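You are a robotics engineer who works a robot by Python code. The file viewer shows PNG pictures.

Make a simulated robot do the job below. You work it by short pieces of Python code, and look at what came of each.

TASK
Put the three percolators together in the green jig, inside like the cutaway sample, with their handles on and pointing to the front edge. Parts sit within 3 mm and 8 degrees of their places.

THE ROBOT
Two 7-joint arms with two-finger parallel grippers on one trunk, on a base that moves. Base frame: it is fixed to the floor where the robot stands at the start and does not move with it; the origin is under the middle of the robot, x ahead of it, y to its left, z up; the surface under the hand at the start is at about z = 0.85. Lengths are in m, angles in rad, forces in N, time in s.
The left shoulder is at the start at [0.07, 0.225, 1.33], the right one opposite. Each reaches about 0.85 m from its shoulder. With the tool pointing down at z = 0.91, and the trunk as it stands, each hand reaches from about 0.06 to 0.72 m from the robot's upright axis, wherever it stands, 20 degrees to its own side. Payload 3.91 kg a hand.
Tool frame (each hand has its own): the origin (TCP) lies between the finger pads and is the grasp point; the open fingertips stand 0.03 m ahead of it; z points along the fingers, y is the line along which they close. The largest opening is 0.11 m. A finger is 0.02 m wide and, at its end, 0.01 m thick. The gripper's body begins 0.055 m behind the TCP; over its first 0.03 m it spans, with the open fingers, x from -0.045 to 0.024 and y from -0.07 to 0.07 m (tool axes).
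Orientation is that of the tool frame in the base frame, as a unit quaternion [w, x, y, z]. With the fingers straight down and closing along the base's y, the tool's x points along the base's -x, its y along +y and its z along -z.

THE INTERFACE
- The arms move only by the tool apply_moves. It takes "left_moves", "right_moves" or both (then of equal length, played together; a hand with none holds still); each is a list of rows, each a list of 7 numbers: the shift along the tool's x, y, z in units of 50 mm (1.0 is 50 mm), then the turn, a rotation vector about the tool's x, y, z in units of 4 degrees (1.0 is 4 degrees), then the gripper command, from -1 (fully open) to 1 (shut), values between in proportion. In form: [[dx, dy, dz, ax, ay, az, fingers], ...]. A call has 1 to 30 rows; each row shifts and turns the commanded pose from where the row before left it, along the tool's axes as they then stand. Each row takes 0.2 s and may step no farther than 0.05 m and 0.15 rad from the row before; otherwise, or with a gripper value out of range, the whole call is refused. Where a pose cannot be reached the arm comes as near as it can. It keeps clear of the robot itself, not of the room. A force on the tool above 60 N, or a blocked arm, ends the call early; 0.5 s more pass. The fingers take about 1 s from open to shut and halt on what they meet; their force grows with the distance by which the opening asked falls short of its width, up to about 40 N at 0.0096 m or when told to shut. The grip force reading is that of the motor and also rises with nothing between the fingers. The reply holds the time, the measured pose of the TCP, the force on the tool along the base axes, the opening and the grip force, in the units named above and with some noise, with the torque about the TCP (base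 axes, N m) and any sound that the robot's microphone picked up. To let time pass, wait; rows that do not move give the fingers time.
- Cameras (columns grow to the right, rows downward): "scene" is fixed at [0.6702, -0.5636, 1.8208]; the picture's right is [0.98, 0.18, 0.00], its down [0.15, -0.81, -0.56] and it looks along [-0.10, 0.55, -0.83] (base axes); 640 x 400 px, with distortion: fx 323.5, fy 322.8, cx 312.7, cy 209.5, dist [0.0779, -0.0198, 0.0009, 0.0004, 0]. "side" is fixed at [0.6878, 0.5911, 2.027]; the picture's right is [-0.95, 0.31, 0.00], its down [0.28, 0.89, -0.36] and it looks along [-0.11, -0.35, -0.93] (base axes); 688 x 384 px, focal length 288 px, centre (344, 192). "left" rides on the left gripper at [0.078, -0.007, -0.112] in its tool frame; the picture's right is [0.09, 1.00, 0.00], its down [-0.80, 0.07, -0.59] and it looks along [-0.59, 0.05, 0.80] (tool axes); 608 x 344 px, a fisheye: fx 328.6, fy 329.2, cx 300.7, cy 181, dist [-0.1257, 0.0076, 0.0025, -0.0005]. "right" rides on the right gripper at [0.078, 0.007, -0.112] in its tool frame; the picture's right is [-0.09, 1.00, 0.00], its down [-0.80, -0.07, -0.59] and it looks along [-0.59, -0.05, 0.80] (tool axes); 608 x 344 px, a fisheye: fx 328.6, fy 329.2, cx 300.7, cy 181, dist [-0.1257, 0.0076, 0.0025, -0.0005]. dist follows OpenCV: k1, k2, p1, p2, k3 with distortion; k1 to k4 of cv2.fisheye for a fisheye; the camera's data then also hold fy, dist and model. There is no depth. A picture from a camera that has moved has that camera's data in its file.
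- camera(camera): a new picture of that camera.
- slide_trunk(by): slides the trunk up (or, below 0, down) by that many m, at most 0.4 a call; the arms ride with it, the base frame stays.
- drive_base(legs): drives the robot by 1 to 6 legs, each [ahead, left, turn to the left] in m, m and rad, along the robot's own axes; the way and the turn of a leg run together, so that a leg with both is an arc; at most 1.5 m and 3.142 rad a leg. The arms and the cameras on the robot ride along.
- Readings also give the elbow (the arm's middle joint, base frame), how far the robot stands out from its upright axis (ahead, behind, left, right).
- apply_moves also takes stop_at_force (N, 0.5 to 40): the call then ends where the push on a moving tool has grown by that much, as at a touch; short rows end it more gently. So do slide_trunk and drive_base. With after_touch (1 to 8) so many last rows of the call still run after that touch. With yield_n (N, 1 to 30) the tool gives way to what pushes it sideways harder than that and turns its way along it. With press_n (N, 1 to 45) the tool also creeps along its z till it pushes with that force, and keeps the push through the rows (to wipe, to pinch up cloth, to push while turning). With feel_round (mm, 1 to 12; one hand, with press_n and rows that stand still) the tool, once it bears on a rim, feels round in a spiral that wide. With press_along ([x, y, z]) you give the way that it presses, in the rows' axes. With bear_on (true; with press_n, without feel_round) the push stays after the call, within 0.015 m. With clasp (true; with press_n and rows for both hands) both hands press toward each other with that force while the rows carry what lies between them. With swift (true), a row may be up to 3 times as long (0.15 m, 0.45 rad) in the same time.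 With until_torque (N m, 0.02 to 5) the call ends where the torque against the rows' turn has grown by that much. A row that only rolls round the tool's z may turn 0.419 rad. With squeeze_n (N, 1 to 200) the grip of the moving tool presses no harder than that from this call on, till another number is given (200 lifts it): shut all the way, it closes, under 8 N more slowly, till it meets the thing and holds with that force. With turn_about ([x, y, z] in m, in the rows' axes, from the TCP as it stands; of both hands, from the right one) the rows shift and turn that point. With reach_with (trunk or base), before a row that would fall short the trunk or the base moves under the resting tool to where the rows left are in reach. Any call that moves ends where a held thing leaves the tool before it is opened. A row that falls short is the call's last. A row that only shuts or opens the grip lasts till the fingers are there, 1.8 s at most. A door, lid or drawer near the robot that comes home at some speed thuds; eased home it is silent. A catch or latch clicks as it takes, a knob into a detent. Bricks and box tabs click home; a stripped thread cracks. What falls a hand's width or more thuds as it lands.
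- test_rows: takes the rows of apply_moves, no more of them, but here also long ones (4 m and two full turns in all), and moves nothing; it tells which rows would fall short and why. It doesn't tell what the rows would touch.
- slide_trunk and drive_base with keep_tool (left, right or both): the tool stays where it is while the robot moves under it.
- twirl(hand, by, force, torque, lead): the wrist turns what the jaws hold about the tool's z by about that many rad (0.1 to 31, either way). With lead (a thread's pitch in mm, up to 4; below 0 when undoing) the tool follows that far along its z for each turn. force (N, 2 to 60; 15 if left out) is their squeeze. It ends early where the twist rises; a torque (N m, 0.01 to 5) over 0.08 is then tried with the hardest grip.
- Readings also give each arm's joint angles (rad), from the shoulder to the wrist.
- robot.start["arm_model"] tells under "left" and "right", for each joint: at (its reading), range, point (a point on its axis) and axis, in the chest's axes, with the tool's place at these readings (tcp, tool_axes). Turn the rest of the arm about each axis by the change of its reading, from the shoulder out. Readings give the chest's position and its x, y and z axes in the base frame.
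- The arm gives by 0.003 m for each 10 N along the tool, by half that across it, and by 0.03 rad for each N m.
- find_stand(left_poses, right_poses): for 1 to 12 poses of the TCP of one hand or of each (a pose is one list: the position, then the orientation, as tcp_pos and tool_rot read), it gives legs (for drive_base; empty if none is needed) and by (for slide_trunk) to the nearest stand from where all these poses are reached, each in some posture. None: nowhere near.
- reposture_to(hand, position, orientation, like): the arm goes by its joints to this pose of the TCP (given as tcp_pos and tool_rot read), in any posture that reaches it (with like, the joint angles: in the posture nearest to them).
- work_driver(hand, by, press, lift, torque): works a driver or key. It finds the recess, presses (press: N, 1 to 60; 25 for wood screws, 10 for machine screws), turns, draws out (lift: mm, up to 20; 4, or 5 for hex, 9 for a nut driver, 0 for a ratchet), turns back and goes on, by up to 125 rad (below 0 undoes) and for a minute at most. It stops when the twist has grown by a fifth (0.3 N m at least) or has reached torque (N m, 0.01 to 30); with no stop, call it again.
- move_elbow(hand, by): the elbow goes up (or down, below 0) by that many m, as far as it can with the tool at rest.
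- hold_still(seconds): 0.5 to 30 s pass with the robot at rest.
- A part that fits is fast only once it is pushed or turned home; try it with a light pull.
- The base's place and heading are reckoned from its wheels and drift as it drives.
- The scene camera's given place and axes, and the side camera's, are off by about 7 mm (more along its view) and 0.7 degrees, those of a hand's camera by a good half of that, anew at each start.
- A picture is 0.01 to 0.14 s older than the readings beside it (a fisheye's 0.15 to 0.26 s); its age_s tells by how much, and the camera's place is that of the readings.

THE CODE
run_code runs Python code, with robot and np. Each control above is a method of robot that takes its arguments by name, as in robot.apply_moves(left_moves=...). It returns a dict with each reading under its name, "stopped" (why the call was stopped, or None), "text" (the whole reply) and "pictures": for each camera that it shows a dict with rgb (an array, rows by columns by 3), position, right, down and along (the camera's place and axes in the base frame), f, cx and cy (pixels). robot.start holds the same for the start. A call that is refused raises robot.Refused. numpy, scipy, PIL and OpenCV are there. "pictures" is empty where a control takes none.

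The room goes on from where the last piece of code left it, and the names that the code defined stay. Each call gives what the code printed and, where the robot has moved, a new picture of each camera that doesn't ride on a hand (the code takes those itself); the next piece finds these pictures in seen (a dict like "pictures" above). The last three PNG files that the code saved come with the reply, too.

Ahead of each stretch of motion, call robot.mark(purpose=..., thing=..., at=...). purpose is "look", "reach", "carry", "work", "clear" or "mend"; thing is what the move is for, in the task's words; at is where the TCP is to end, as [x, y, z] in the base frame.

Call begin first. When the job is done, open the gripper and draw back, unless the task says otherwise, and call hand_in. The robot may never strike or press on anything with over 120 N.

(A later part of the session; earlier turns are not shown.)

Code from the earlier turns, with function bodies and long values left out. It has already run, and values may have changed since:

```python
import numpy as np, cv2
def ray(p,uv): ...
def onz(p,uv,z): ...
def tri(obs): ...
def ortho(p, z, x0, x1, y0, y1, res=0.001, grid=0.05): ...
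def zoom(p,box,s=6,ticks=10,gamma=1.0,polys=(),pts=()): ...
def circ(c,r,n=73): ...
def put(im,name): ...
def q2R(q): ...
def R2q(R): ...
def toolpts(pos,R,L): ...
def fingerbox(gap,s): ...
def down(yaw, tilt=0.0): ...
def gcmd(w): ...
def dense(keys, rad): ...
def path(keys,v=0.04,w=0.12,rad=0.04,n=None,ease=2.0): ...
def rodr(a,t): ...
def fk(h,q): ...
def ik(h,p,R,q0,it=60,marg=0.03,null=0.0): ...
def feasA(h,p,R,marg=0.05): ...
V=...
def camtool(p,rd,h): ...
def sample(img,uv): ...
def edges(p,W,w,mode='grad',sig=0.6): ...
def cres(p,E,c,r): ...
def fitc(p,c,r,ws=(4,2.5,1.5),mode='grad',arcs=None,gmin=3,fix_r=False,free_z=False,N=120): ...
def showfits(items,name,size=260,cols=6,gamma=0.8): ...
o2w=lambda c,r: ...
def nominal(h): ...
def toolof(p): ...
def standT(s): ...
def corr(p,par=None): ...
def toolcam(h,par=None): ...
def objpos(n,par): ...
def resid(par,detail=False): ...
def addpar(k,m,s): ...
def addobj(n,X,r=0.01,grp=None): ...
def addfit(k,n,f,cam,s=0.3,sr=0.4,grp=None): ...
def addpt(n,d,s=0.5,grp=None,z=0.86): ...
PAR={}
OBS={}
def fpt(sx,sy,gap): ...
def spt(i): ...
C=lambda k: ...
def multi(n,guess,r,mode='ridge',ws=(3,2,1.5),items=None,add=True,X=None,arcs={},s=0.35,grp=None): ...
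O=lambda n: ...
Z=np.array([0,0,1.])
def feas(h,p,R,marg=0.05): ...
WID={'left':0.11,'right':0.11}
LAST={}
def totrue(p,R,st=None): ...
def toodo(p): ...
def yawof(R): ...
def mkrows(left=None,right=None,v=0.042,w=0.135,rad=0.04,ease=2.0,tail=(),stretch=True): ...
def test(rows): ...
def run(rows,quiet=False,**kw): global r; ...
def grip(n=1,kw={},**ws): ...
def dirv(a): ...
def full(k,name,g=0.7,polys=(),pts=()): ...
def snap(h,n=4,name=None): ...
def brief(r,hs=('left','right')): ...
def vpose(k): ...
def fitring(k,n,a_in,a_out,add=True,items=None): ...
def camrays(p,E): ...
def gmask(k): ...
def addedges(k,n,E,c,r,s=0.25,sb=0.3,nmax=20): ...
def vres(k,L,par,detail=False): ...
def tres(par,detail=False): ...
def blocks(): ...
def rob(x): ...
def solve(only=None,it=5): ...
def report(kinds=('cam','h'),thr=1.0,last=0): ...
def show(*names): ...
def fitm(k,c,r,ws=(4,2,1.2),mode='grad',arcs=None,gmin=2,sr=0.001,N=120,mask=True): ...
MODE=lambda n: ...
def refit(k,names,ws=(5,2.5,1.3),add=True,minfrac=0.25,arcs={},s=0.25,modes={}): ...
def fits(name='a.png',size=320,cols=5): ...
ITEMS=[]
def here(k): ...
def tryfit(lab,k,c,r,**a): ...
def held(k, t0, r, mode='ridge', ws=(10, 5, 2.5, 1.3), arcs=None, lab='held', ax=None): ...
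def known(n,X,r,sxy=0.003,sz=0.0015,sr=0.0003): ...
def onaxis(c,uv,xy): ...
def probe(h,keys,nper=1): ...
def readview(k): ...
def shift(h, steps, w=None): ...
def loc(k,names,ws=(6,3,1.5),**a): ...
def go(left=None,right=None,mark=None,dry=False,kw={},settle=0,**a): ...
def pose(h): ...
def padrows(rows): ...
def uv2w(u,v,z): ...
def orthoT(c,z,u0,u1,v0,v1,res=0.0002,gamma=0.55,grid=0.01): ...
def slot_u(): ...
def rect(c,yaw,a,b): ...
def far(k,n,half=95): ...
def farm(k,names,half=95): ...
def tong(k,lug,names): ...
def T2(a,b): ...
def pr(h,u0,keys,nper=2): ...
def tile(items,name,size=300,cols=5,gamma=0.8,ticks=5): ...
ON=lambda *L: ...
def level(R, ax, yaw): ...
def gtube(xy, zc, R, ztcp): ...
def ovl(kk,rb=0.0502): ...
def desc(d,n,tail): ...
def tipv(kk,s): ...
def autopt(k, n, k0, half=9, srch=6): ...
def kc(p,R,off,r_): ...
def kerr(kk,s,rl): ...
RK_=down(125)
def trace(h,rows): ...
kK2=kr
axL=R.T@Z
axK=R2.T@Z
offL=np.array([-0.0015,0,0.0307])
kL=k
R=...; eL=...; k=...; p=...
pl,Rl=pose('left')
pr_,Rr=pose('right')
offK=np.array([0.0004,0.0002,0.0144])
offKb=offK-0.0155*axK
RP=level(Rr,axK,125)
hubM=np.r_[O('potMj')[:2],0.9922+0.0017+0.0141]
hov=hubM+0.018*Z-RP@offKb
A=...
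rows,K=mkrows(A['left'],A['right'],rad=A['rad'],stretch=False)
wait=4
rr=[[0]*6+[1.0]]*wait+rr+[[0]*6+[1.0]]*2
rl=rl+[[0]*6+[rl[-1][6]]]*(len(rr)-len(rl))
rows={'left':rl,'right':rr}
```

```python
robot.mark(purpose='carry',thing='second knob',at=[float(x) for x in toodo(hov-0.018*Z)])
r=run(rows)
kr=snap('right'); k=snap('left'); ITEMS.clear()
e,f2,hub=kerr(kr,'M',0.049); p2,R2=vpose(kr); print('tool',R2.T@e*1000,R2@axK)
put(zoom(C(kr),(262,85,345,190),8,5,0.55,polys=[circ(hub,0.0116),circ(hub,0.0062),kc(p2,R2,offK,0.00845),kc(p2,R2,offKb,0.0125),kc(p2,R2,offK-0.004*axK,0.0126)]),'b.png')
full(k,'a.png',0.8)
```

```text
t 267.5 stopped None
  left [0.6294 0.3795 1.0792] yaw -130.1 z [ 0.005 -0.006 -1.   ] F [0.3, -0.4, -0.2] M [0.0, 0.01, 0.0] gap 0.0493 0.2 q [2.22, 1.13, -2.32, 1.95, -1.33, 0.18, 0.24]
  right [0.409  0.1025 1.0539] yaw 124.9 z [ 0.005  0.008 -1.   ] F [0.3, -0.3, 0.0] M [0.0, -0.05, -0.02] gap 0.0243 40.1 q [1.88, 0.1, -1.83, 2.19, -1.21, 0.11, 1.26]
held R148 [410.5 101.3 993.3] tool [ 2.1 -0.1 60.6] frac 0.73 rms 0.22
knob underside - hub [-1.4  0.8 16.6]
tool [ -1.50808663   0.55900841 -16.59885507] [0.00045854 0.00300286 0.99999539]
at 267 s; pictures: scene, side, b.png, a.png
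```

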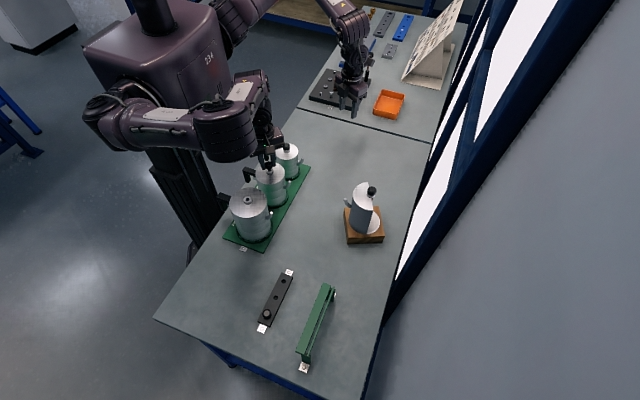

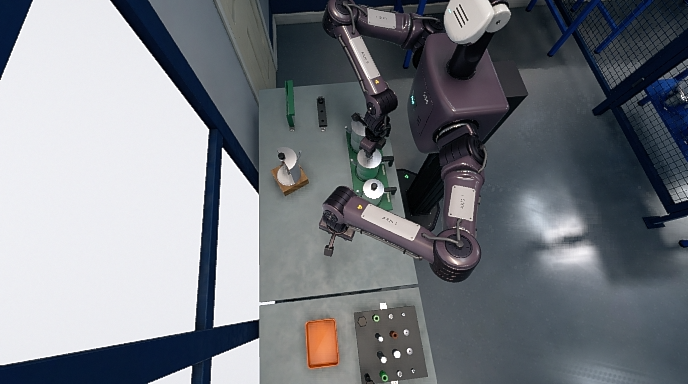

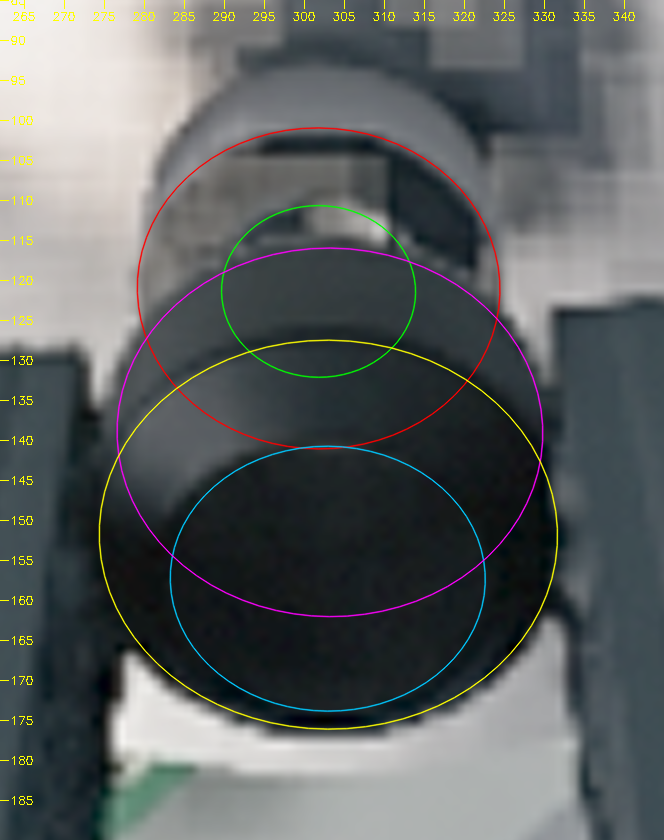

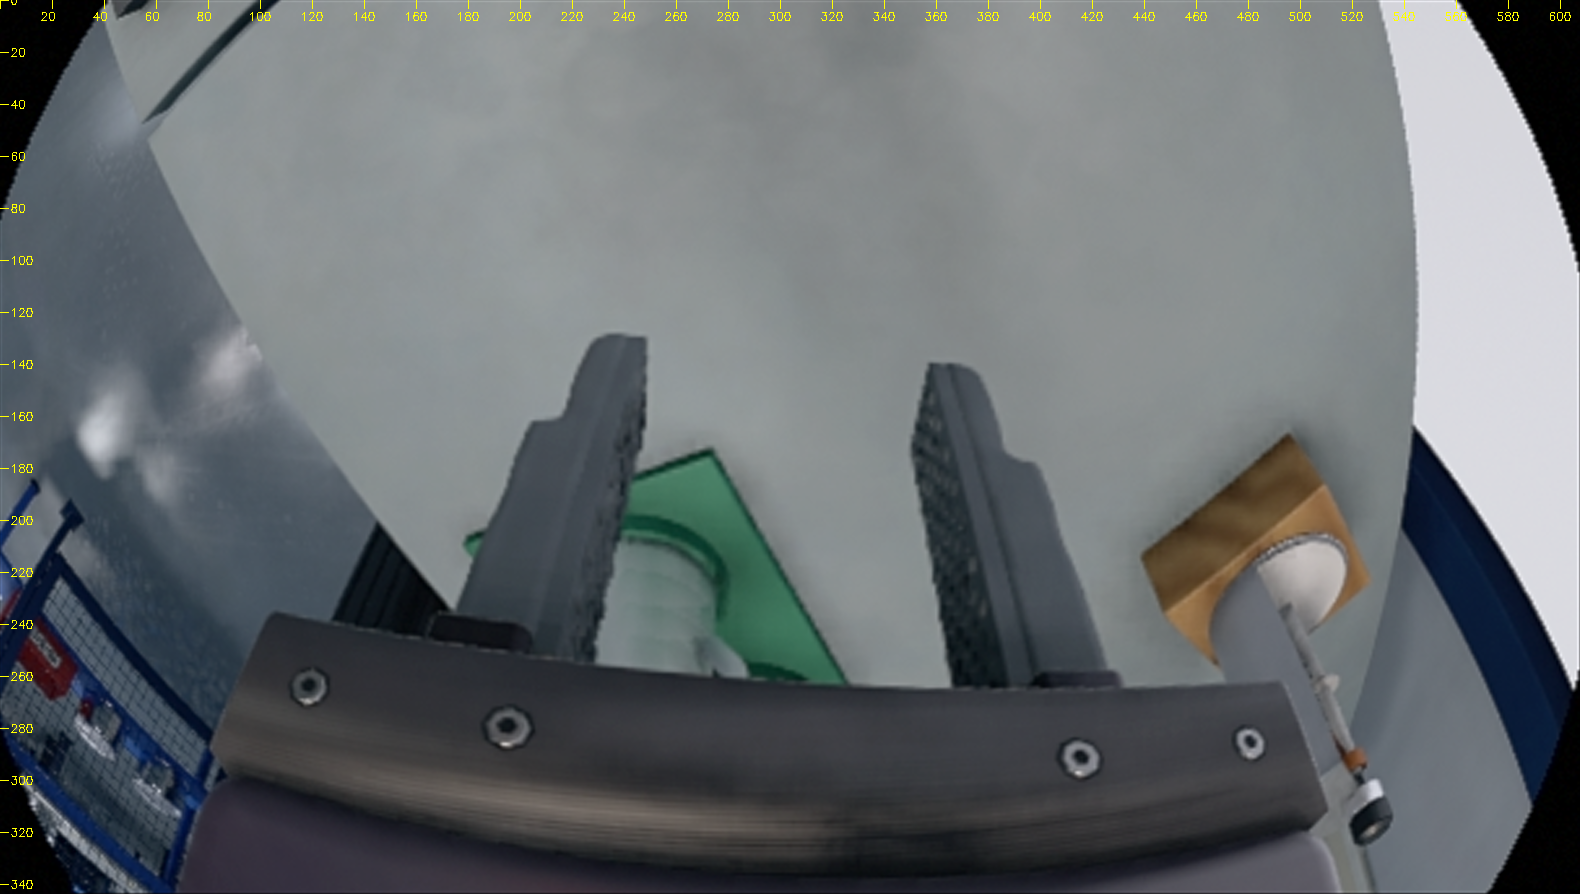

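```python
p,R=pose('right'); dd=R@np.array([0.0006,-0.0004,0]); dd[2]=0
r=run({'right':shift('right',[dd-0.002*Z]+[-0.002*Z]*12)},stop_at_force=18)
kr=snap('right'); ITEMS.clear(); autopt(kr,'spM','R102',half=9)
solve(only=ON(('view',kr))); e,f2,hub=kerr(kr,'M',0.049); print('  lid - pot',np.round((f2['c']-O('potMj'))*1000,1))
full(kr,'a.png',0.7,polys=[circ(O('potMj')+0.0017*Z,0.049),circ(O('potSj')+0.0017*Z,0.041),circ(O('potLj')+0.0017*Z,0.057)],pts=[O(n) for n in ['spS','spM','jigBL']])
```

```text
t 270.6 stopped stopped in row 13 (right hand): the force on the tool changed by as much as was asked; the commanded pose now lies on the row's line, as far along as the tool got
  right [0.4108 0.1024 1.038 ] yaw 125.0 z [ 0.004  0.01  -1.   ] F [-0.3, -0.1, 2.7] M [0.02, 0.01, 0.0] gap 0.0243 40.2 q [1.85, 0.08, -1.88, 2.17, -1.17, 0.07, 1.24]
  > heard: snap
  > stopped in row 13 (right hand): the force on the tool changed by as much as was asked; the commanded pose now lies on the row's line, as far along as the tool got
   spM [198.5  36.9] q 0.93
chi2 3.7 n 2 par 6
held R150 [410.7 101.1 994.9] tool [ 2.5  0.5 43.1] frac 0.68 rms 0.21
knob underside - hub [-1.1  1.6 -0.9]
  lid - pot [ 0.7 -1.5  2.7]
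at 271 s; pictures: scene, side, a.png
```

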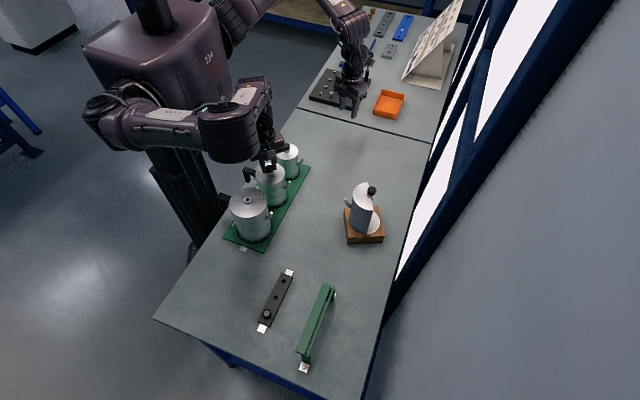

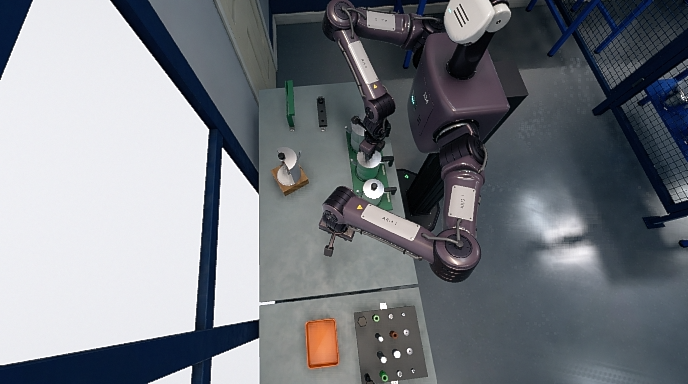

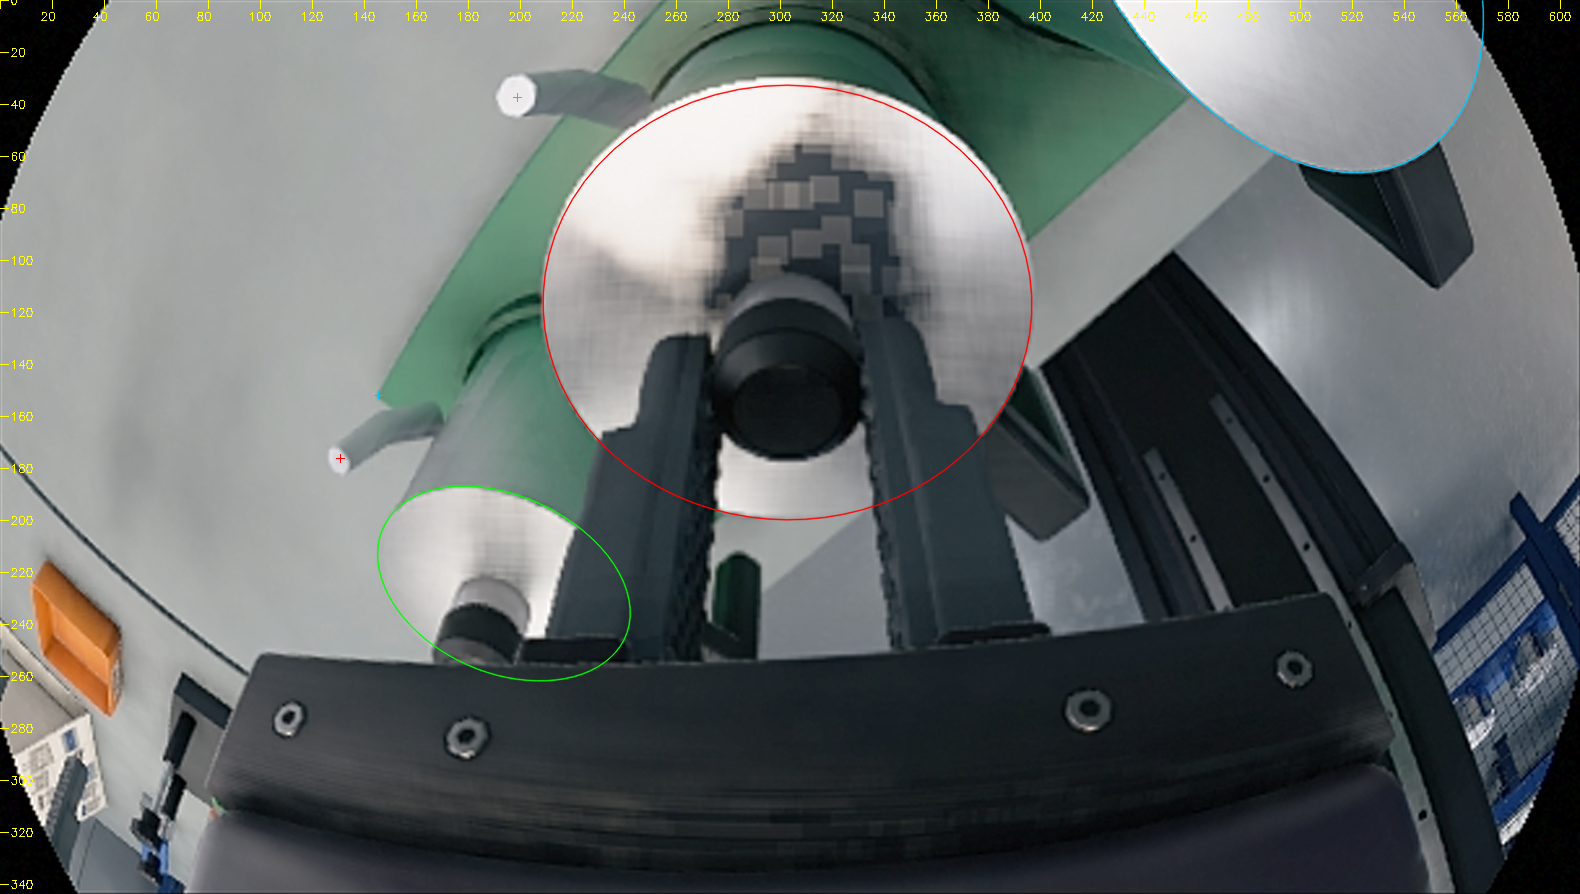

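```python
print(pose('right'))
print(O('knob3'), O('potLj'), offK, offKb, axK)
print({k:v for k,v in LAST.items() if k not in ('pictures','text')})
```

```text
<lambda> (k)
<lambda> (n)
(array([0.41079882, 0.10235936, 1.03799422]), array([[ 0.57315994, -0.81943234,  0.00427952],
       [-0.81942319, -0.57310113,  0.01003628],
       [-0.00577146, -0.00925913, -0.99994048]]))
[ 0.50001018 -0.31855768  0.88357728] [ 0.3808221  -0.03909611  1.01224281] [0.0004 0.0002 0.0144] [0.00049393 0.00035986 0.02989889] [-0.00605986 -0.01031384 -0.99992845]
{'stopped': "stopped in row 13 (right hand): the force on the tool changed by as much as was asked; the commanded pose now lies on the row's line, as far along as the tool got", 'clock': 270.6, 'left_tcp_pos': [0.629, 0.3826, 1.0794], 'left_tool_rot': [0.004, 0.906, 0.423, 0.001], 'left_ft_force': [-0.1, -0.7, -0.2], 'left_moment': [-0.04, -0.01, -0.01], 'left_finger_gap': 0.0493, 'left_grasp_force': 0.0, 'left_joint angles': [2.22, 1.131, -2.321, 1.948, -1.326, 0.183, 0.241], 'left_elbow': [0.4212, 0.5787, 1.4066], 'right_tcp_pos': [0.4099, 0.1024, 1.0387], 'right_tool_rot': [-0.005, 0.887, -0.461, -0.001], 'right_ft_force': [-0.3, -0.1, 2.7], 'right_moment': [0.02, 0.01, 0.0], 'right_finger_gap': 0.0243, 'right_grasp_force': 40.2, 'right_joint angles': [1.854, 0.084, -1.88, 2.169, -1.173, 0.066, 1.244], 'right_elbow': [0.4469, -0.1638, 1.4099], "left joints allow a turn about the tool's z of": [3.142, -2.793], 'trunk travel left (down, up)': [-0.828, 0.112], 'robot x, y, heading': [0.1354, 0.1364, -0.199], 'stands out': [0.493, 0.265, 0.571, 0.304], 'chest position': [0.1425, 0.1372, 1.3323], 'chest axes': [[0.9801, -0.1984, -0.0034], [0.1984, 0.9801, -0.0019], [0.0037, 0.0011, 1.0]], 'left_mean force': [0.16, 0.05, -0.05], 'right_mean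 force': [0.12, -0.08, -0.16], "right joints allow a turn about the tool's z of": [1.745, -4.363], 'stopped in row 4 (right hand)': "the force on the tool changed by as much as was asked; the commanded pose now lies on the row's line, as far along as the tool got", 'stopped in row 17 (left hand)': "the force on the tool changed by as much as was asked; the commanded pose now lies on the row's line, as far along as the tool got", 'stopped in row 5 (right hand)': "the force on the tool changed by as much as was asked; the commanded pose now lies on the row's line, as far along as the tool got", 'heard': 'snap', 'stopped in row 11 (right hand)': "the force on the tool changed by as much as was asked; the commanded pose now lies on the row's line, as far along as the tool got", 'stopped in row 9 (right hand)': "the force on the tool changed by as much as was asked; the commanded pose now lies on the row's line, as far along as the tool got", 'stopped in row 8 (right hand)': "the force on the tool changed by as much as was asked; the commanded pose now lies on the row's line, as far along as the tool got", 'stopped in row 10 (right hand)': "the force on the tool changed by as much as was asked; the commanded pose now lies on the row's line, as far along as the tool got", 'stopped in row 6 (left hand)': "the force on the tool changed by as much as was asked; the commanded pose now lies on the row's line, as far along as the tool got", 'stopped in row 14 (left hand)': "the force on the tool changed by as much as was asked; the commanded pose now lies on the row's line, as far along as the tool got", 'stopped in row 15 (left hand)': "the force on the tool changed by as much as was asked; the commanded pose now lies on the row's line, as far along as the tool got", 'stopped in row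 13 (right hand)': "the force on the tool changed by as much as was asked; the commanded pose now lies on the row's line, as far along as the tool got", 'stopped in row 10 (left hand)': "the force on the tool changed by as much as was asked; the commanded pose now lies on the row's line, as far along as the tool got", 'stopped in row 18 (left hand)': "the force on the tool changed by as much as was asked; the commanded pose now lies on the row's line, as far along as the tool got", 'stopped in row 7 (right hand)': "the force on the tool changed by as much as was asked; the commanded pose now lies on the row's line, as far along as the tool got", 'stopped in row 12 (left hand)': "the force on the tool changed by as much as was asked; the commanded pose now lies on the row's line, as far along as the tool got", 'stopped in row 7 (left hand)': 'the held thing left the tool; the commanded pose is now the measured one'}
at 271 s; pictures: none, as the robot has not moved
```

```python
p,R=pose('right'); k3=O('knob3'); L=O('potLj')
print(RK_.round(3))
keys=[(np.r_[p[:2],1.075],RK_),(np.array([0.47,-0.04,1.085]),RK_),(np.r_[k3[:2],0.99],RK_),(np.r_[k3[:2],0.93],RK_),(np.r_[k3[:2],0.896],RK_),(np.r_[k3[:2],0.95],RK_),(np.array([0.46,-0.2,1.07]),RK_),(np.r_[L[:2],1.085],RK_),(np.r_[L[:2],1.076],RK_),(np.r_[L[:2],1.056],RK_),(np.r_[L[:2],1.10],RK_)]
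print(probe('right',keys,2))
print(probe('right',keys[:-1],2))
full('scene' if False else kK2,'a.png')
```

```text
[[ 0.574 -0.819  0.   ]
 [-0.819 -0.574  0.   ]
 [ 0.     0.    -1.   ]]
right hand would fall short: row 16, 17, 22 (row 16: joint 4, 5 at its end (1 is at the shoulder); short by 0.009 m and 0.0 rad; the last pose is in reach with the trunk moved by 0.05 m; with reach_with the robot looks for a place from which the rows are in reach)
right hand would fall short: row 16, 17 (row 16: joint 4, 5 at its end (1 is at the shoulder); short by 0.009 m and 0.0 rad; another posture of the arm reaches the last pose; with reach_with the robot looks for a place from which the rows are in reach)
at 271 s; pictures: scene, side, a.png
```

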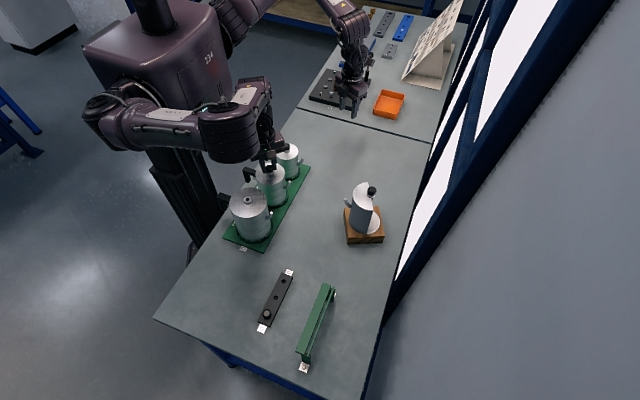

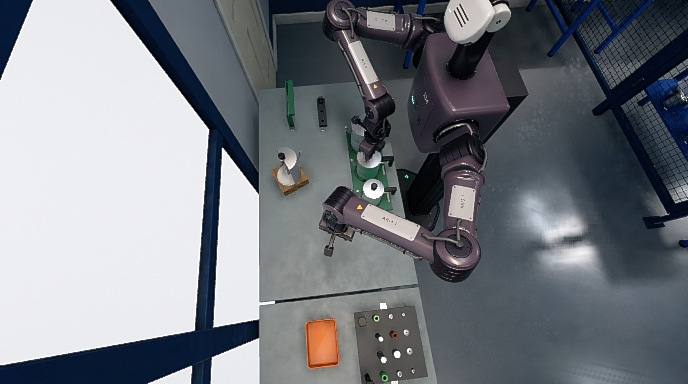

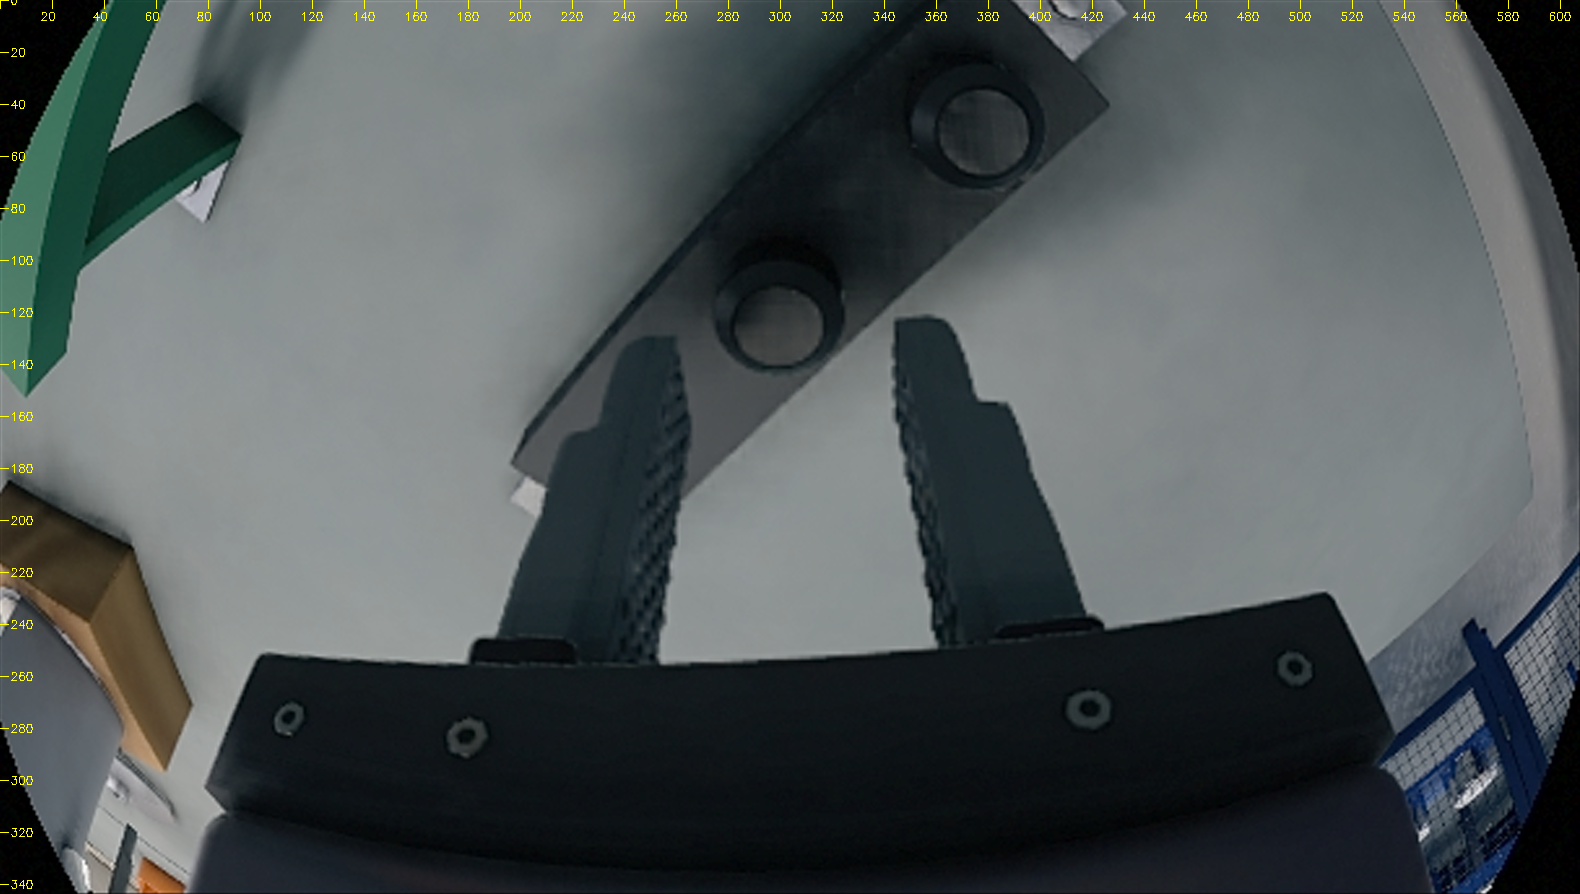

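```python
p,R=pose('right'); k3=O('knob3')
robot.mark(purpose='clear',thing='knob of the medium percolator',at=[float(x) for x in toodo(p+0.06*Z)])
r=run({'right':shift('right',[0.0006*Z,0*Z],0.036)})
print(pose('right')[0], LAST['right_finger_gap'])
if LAST['right_finger_gap']>0.032:
    r=robot.slide_trunk(by=0.06); LAST.update(r); print(r['text'][:900])
    print(pose('right')[0])
    rows=go(right=[(np.array([0.465,-0.06,1.09]),RK_,0.036),(np.r_[k3[0],k3[1]+0.02,0.99],RK_,0.036),(np.r_[k3[:2],0.93],RK_,0.036)],dry=True)
kC=snap('right'); full(kC,'a.png')
```

```text
t 271.6 stopped None
  right [0.4107 0.1023 1.038 ] yaw 125.0 z [ 0.005  0.009 -1.   ] F [0.0, -0.2, 0.7] M [0.0, 0.01, 0.04] gap 0.0363 0.1 q [1.85, 0.08, -1.88, 2.17, -1.17, 0.07, 1.25]
[0.41069219 0.10232586 1.03801167] 0.0363
clock: 272.9
left_tcp_pos: [0.6295, 0.3814, 1.139]
left_tool_rot: [0.004, 0.906, 0.423, 0.001]
left_ft_force: [0.9, -0.1, -0.4]
left_moment: [0.02, 0.02, -0.02]
left_finger_gap: 0.0493
left_grasp_force: 0.1
left_joint angles: [2.215, 1.133, -2.32, 1.946, -1.325, 0.18, 0.239]
left_elbow: [0.4226, 0.5772, 1.4666]
right_tcp_pos: [0.4091, 0.1033, 1.0968]
right_tool_rot: [-0.005, 0.887, -0.461, -0.001]
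right_ft_force: [-0.1, 0.7, -0.3]
right_moment: [-0.02, -0.02, 0.01]
right_finger_gap: 0.0363
right_grasp_force: 0.0
right_joint angles: [1.848, 0.082, -1.881, 2.168, -1.175, 0.063, 1.244]
right_elbow: [0.4476, -0.1623, 1.4701]
trunk travel left (down, up): [-0.888, 0.052]
robot x, y, heading: [0.1354, 0.1364, -0.201]
stands out: [0.494, 0.265, 0.571, 0.304]
chest position: [0.1429, 0.1369, 1.3926]
chest axes: [[0.9801, -0.1985, -0.0039], [0.1985, 0.9801, -0.0019], [0.0042, 0.0011, 1.0]]
[0.4106796  0.10202831 1.09693835]
rows 14 every row is in reach
at 273 s; pictures: scene, side, a.png
```

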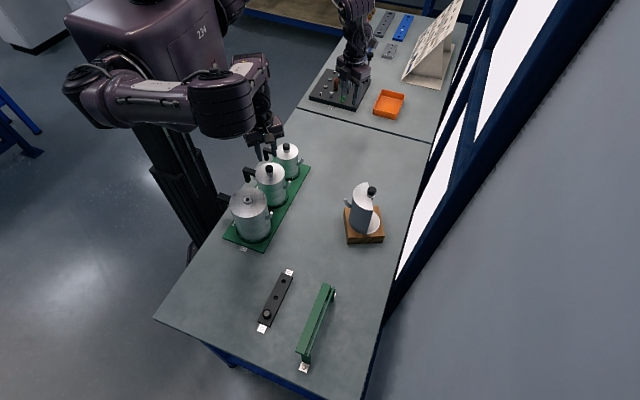

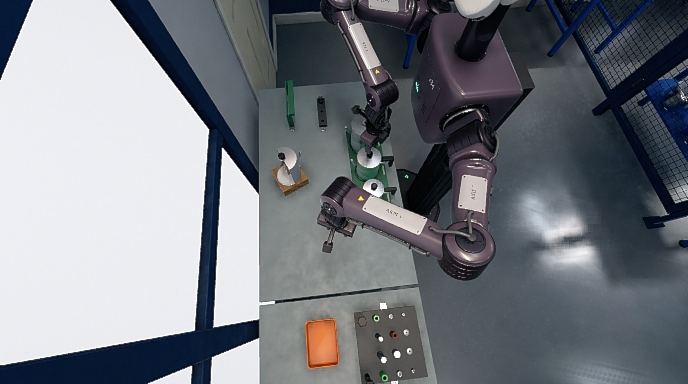

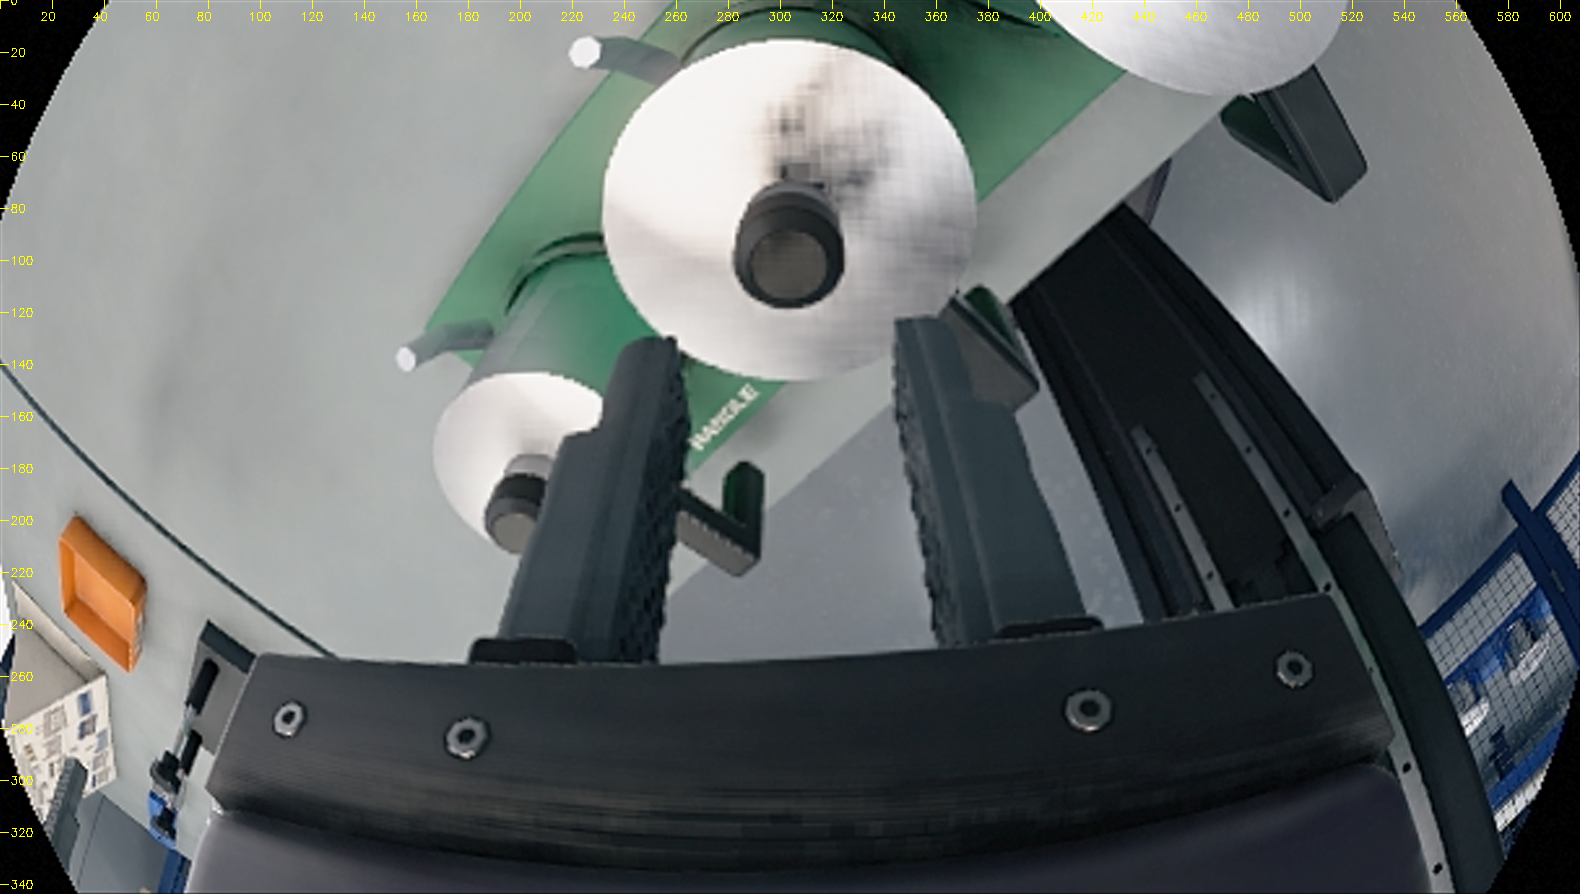

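```python
r=go(right=[(np.array([0.465,-0.06,1.09]),RK_,0.036),(np.r_[k3[0],k3[1]+0.02,0.99],RK_,0.036),(np.r_[k3[:2],0.93],RK_,0.036)],mark=('reach','knob of the large percolator'),settle=1)
kK3=snap('right')
names=['holC','holB','rackNL','knob3']
full(kK3,'a.png',0.6,polys=[circ(np.r_[k3[:2],0.8832],0.009)],pts=[O(n) for n in names])
print([n for n in names if (kK2,n) in OBS]); print([n for (k,n) in OBS if k==kK2])
```

```text
rows 15 every row is in reach
t 276.8 stopped None
  right [ 0.5006 -0.3181  0.9317] yaw 124.9 z [ 0.003  0.003 -1.   ] F [0.5, -0.5, -0.4] M [-0.01, 0.0, 0.01] gap 0.0363 0.0 q [1.51, 1.04, -2.15, 1.57, -0.93, -0.03, -0.29]
['holC', 'holB', 'rackNL', 'knob3']
['knob2', 'knob3', 'rackNL', 'holB', 'holC']
at 277 s; pictures: scene, side, a.png
```

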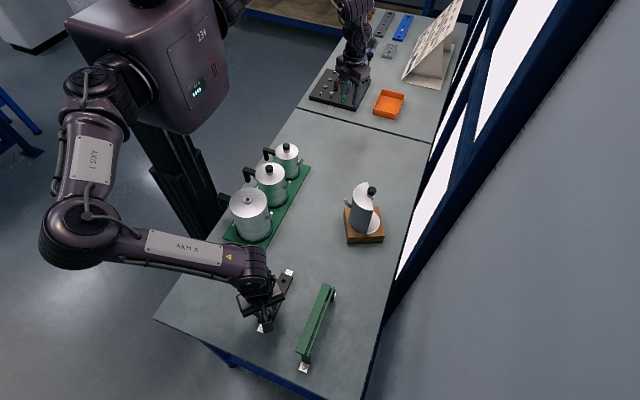

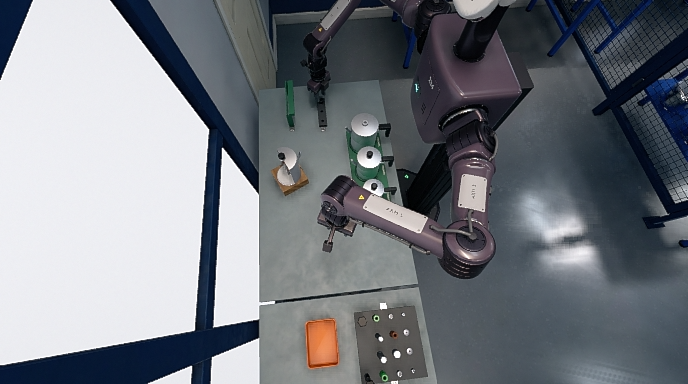

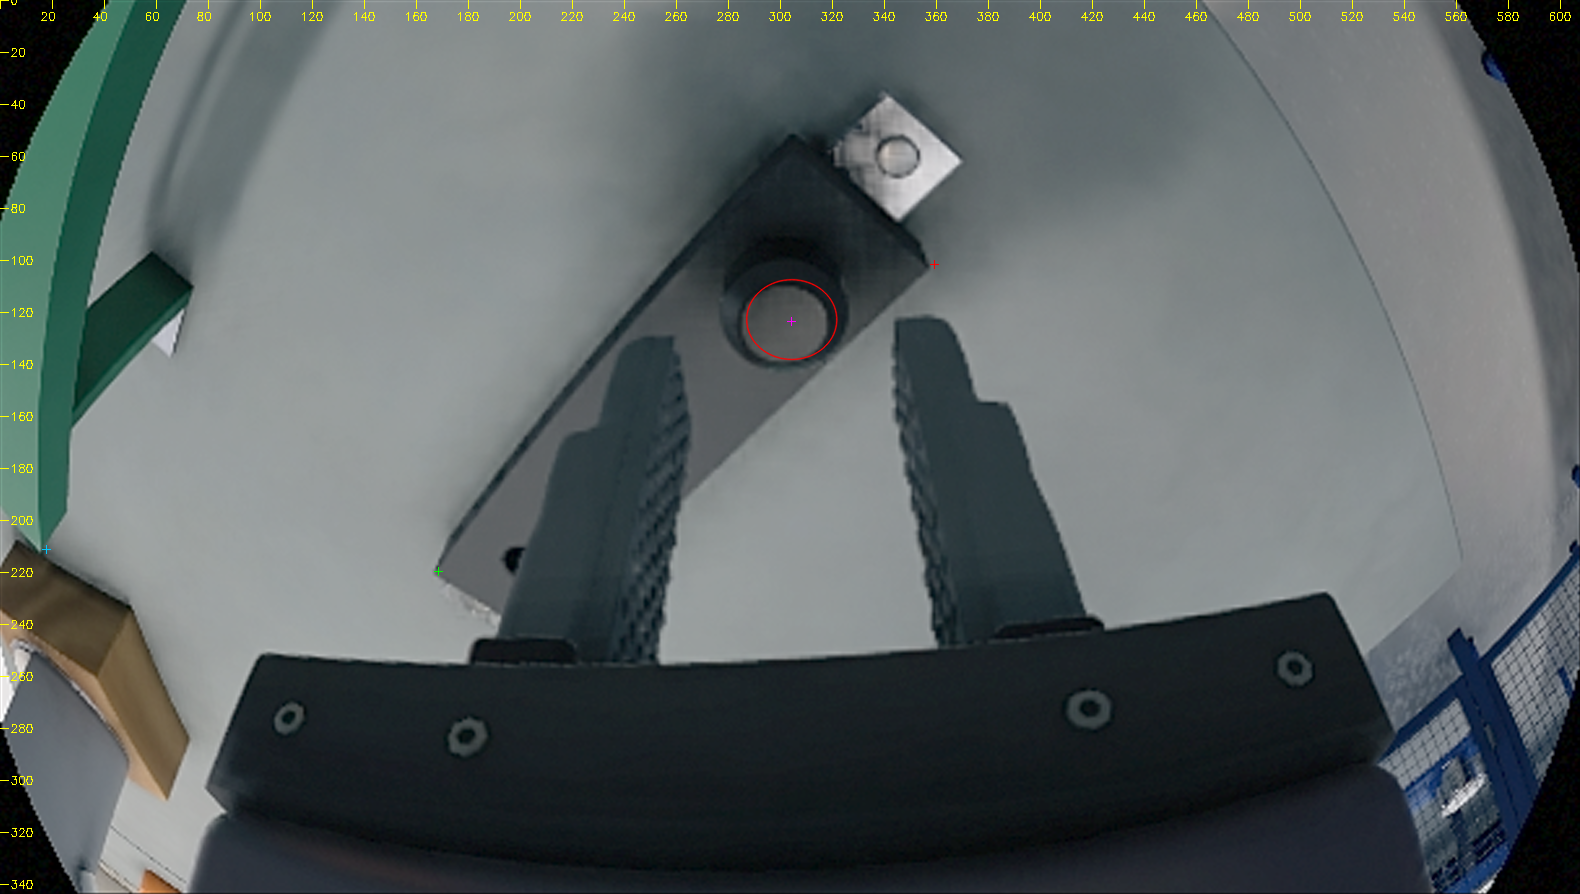

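```python
for n in names: autopt(kK3,n,kK2,half=(20 if n=='knob3' else 9))
print(OBS[kK2,'knob2']['uv'])
def match(k,k0,uv0,uv,half=24,srch=8,up=6):
    def patch(kk,c,h):
        g=np.arange(-h,h+1e-9,1/up); X,Y=np.meshgrid(g,g); return cv2.remap(V[kk]['rgb'],(c[0]+X).astype(np.float32),(c[1]+Y).astype(np.float32),cv2.INTER_CUBIC,borderMode=cv2.BORDER_REPLICATE)
    m=cv2.matchTemplate(patch(k,uv,half+srch),patch(k0,uv0,half),cv2.TM_CCOEFF_NORMED); _,q,_,l=cv2.minMaxLoc(m)
    return np.array(uv)+np.array(l)/up-srch,q
print(match(kK3,kK2,OBS[kK2,'knob2']['uv'],np.array([302.,124.])))
im=zoom(C(kK3),(270,85,370,150),s=12,ticks=5,gamma=0.5)
print(type(im))
try: im.save('a.png')
except Exception: 
    from PIL import Image; Image.fromarray(im).save('a.png')
```

```text
holC [358.5 100.3] q 0.89
   holB [166.9 219.8] q 0.94
   rackNL [ 18.8 205.2] q 0.42
   knob3 [302.2 124.2] q 0.82
[299.32905381 125.76065983]
(array([301.16666667, 124.5       ]), 0.9604583978652954)
<class 'numpy.ndarray'>
at 277 s; pictures: a.png
```

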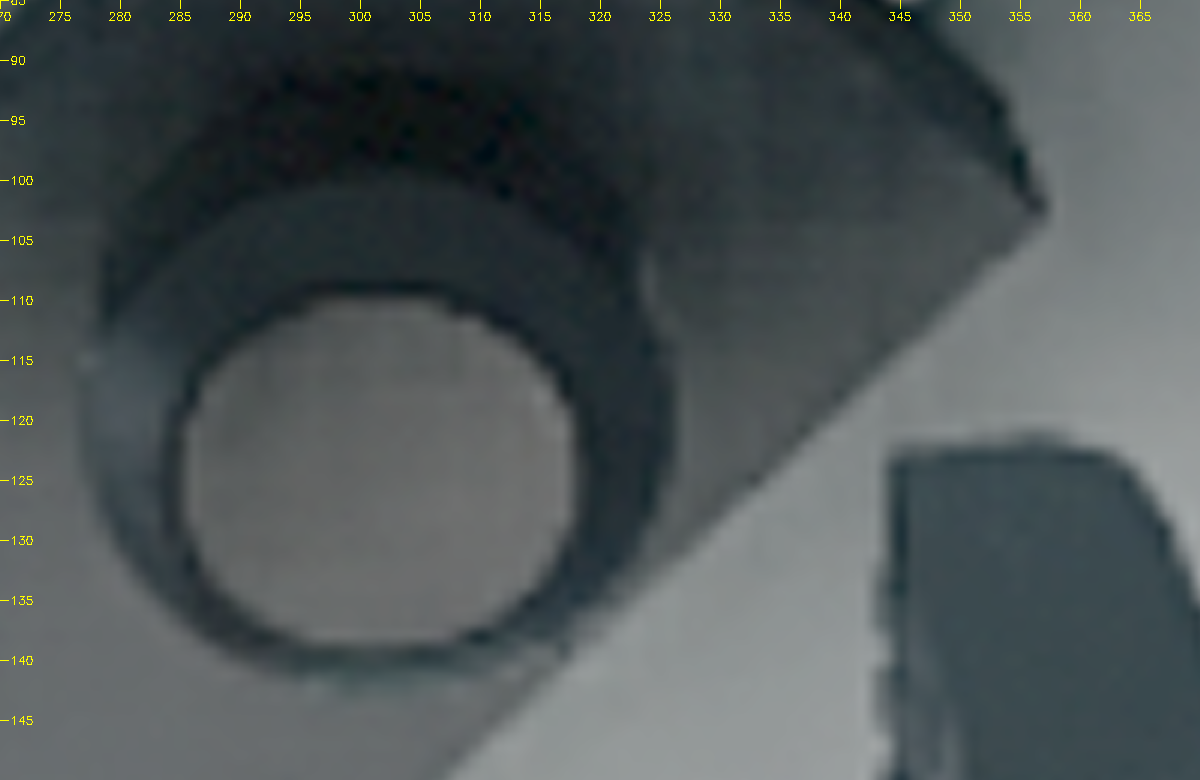

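```python
addpt('knob3',{kK3:np.array([301.3,124.3])},0.5)
addpt('holC',{kK3:np.array([357.3,102.0])},1.0)
solve(only=ON(('view',kK3)))
pv,Rv=vpose(kK3); print(pv,pose('right')[0])
kt=onz(C(kK3),np.array([301.3,124.3]),0.8832); print(kt,O('knob3'))
dR=np.r_[kt[:2],0.8963]-pv; print(dR*1000)
pv2,Rv2=vpose(kK2); print(pv2, onz(C(kK2),OBS[kK2,'knob2']['uv'],0.8832)-pv2)
```

```text
chi2 4.5 n 6 par 6
[ 0.49965837 -0.31910776  0.9316549 ] [ 0.50064057 -0.31812111  0.93170647]
[ 0.5000117  -0.31813834  0.8832    ] [ 0.50001018 -0.31855768  0.88357728]
[  0.35333363   0.96941966 -35.35489913]
[ 0.50903321 -0.26437611  0.92645399] [ 0.00217426  0.00017605 -0.04325399]
at 277 s; pictures: none, as the robot has not moved
```

```python
robot.mark(purpose='reach',thing='knob of the large percolator',at=[float(x) for x in toodo(pose('right')[0]+dR)])
r=run({'right':shift('right',desc(dR,7,[0*Z]*2),0.036)},stop_at_force=8) if False else run({'right':shift('right',desc(dR,7,[0*Z]*2),0.036)})
kG3=snap('right')
pv,Rv=vpose(kG3); print(pv)
full(kG3,'a.png',0.6,polys=[circ(np.r_[kt[:2],0.8832],0.0085),circ(pv+Rv@np.array([0.0004,0.0002,0.0140]),0.0085)],pts=[O(n) for n in names])
```

```text
t 278.7 stopped None
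  right [ 0.5002 -0.3172  0.8961] yaw 124.9 z [ 0.003 -0.    -1.   ] F [0.0, -0.9, 0.5] M [0.0, 0.05, -0.02] gap 0.0363 0.4 q [1.41, 0.98, -2.15, 1.48, -0.85, -0.03, -0.3]
[ 0.50024562 -0.3172139   0.89610408]
at 279 s; pictures: scene, side, a.png
```

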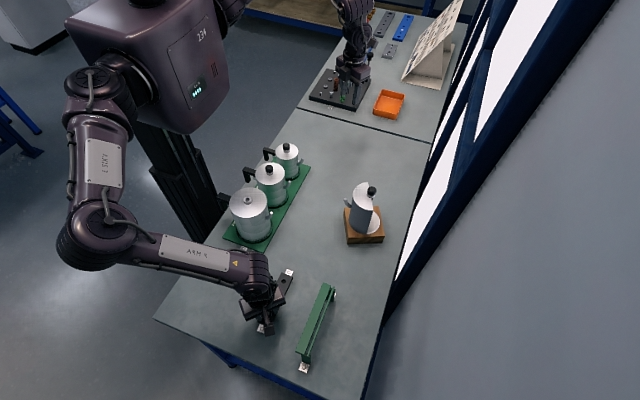

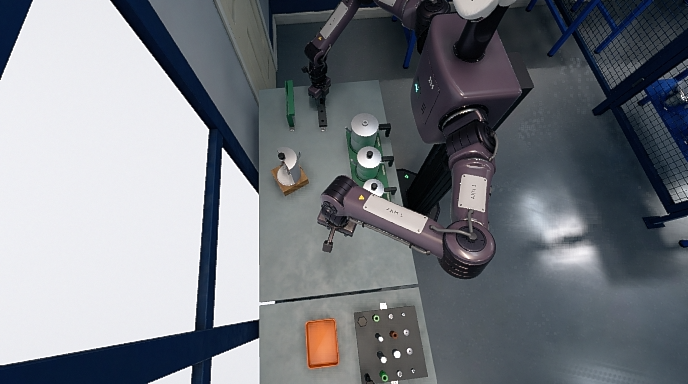

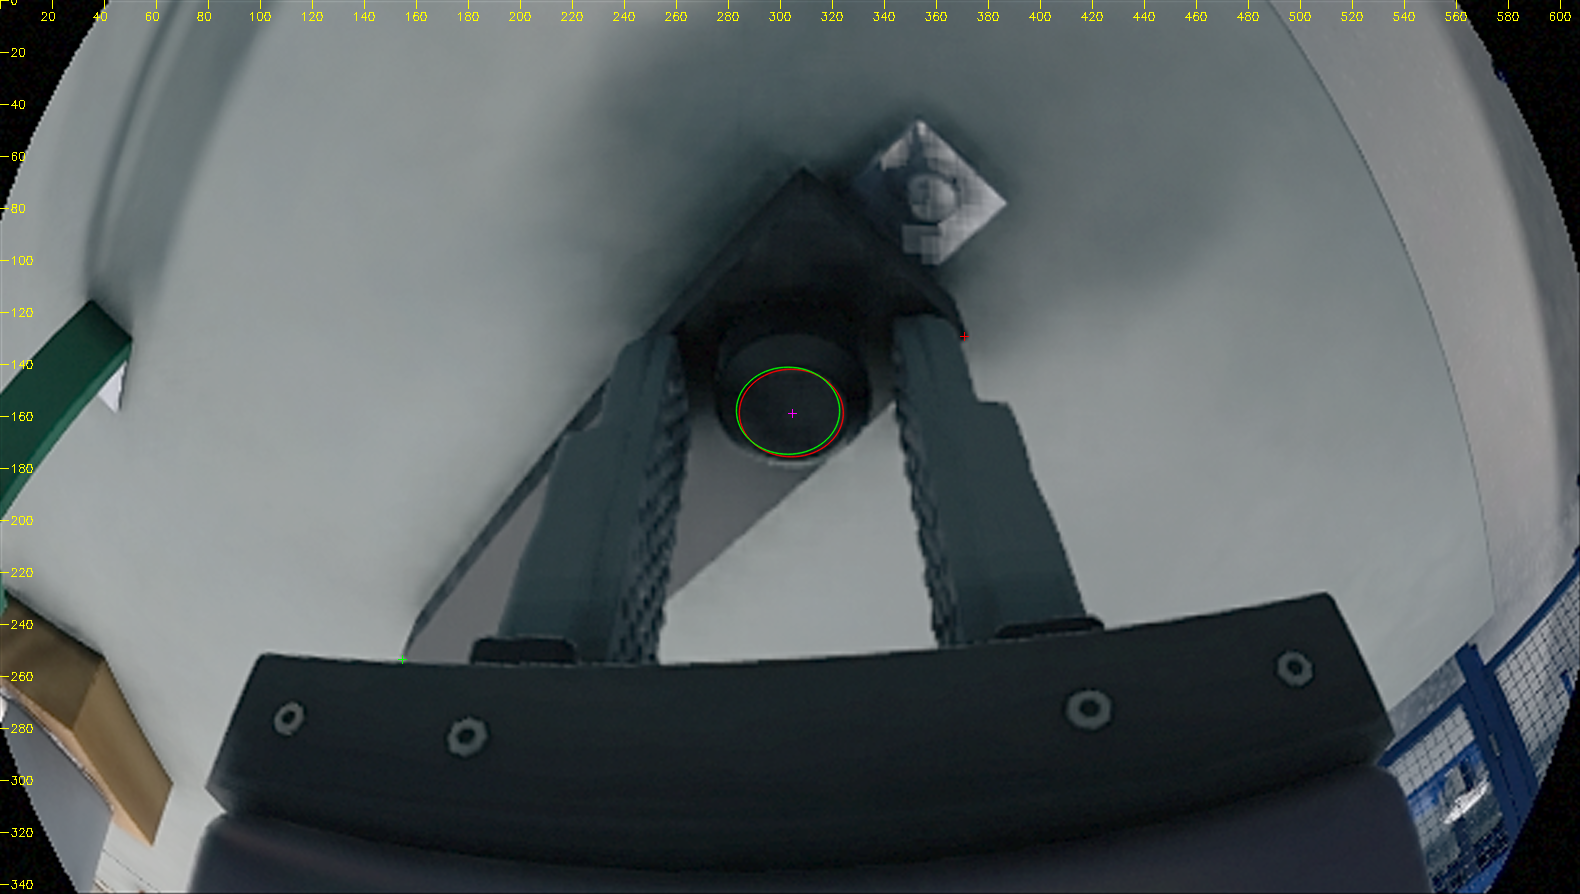

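```python
r=grip(right=0.0)
print(LAST['right_finger_gap'],LAST['right_grasp_force'],WID)
kH3=snap('right')
pv,Rv=vpose(kH3)
im=zoom(C(kH3),(255,110,355,190),s=11,ticks=5,gamma=0.4,polys=[circ(pv+Rv@np.array([0.0004,0.0002,0.0140]),0.0085)])
from PIL import Image; Image.fromarray(im).save('a.png')
```

```text
t 279.9 stopped None
  right [ 0.5005 -0.3167  0.8965] yaw 125.0 z [-0.     0.001 -1.   ] F [-0.1, -0.1, 3.1] M [0.04, 0.01, -0.02] gap 0.0245 40.0 q [1.41, 0.98, -2.15, 1.48, -0.85, -0.03, -0.3]
0.0245 40.0 {'left': 0.05, 'right': 0.0}
at 280 s; pictures: scene, side, a.png
```

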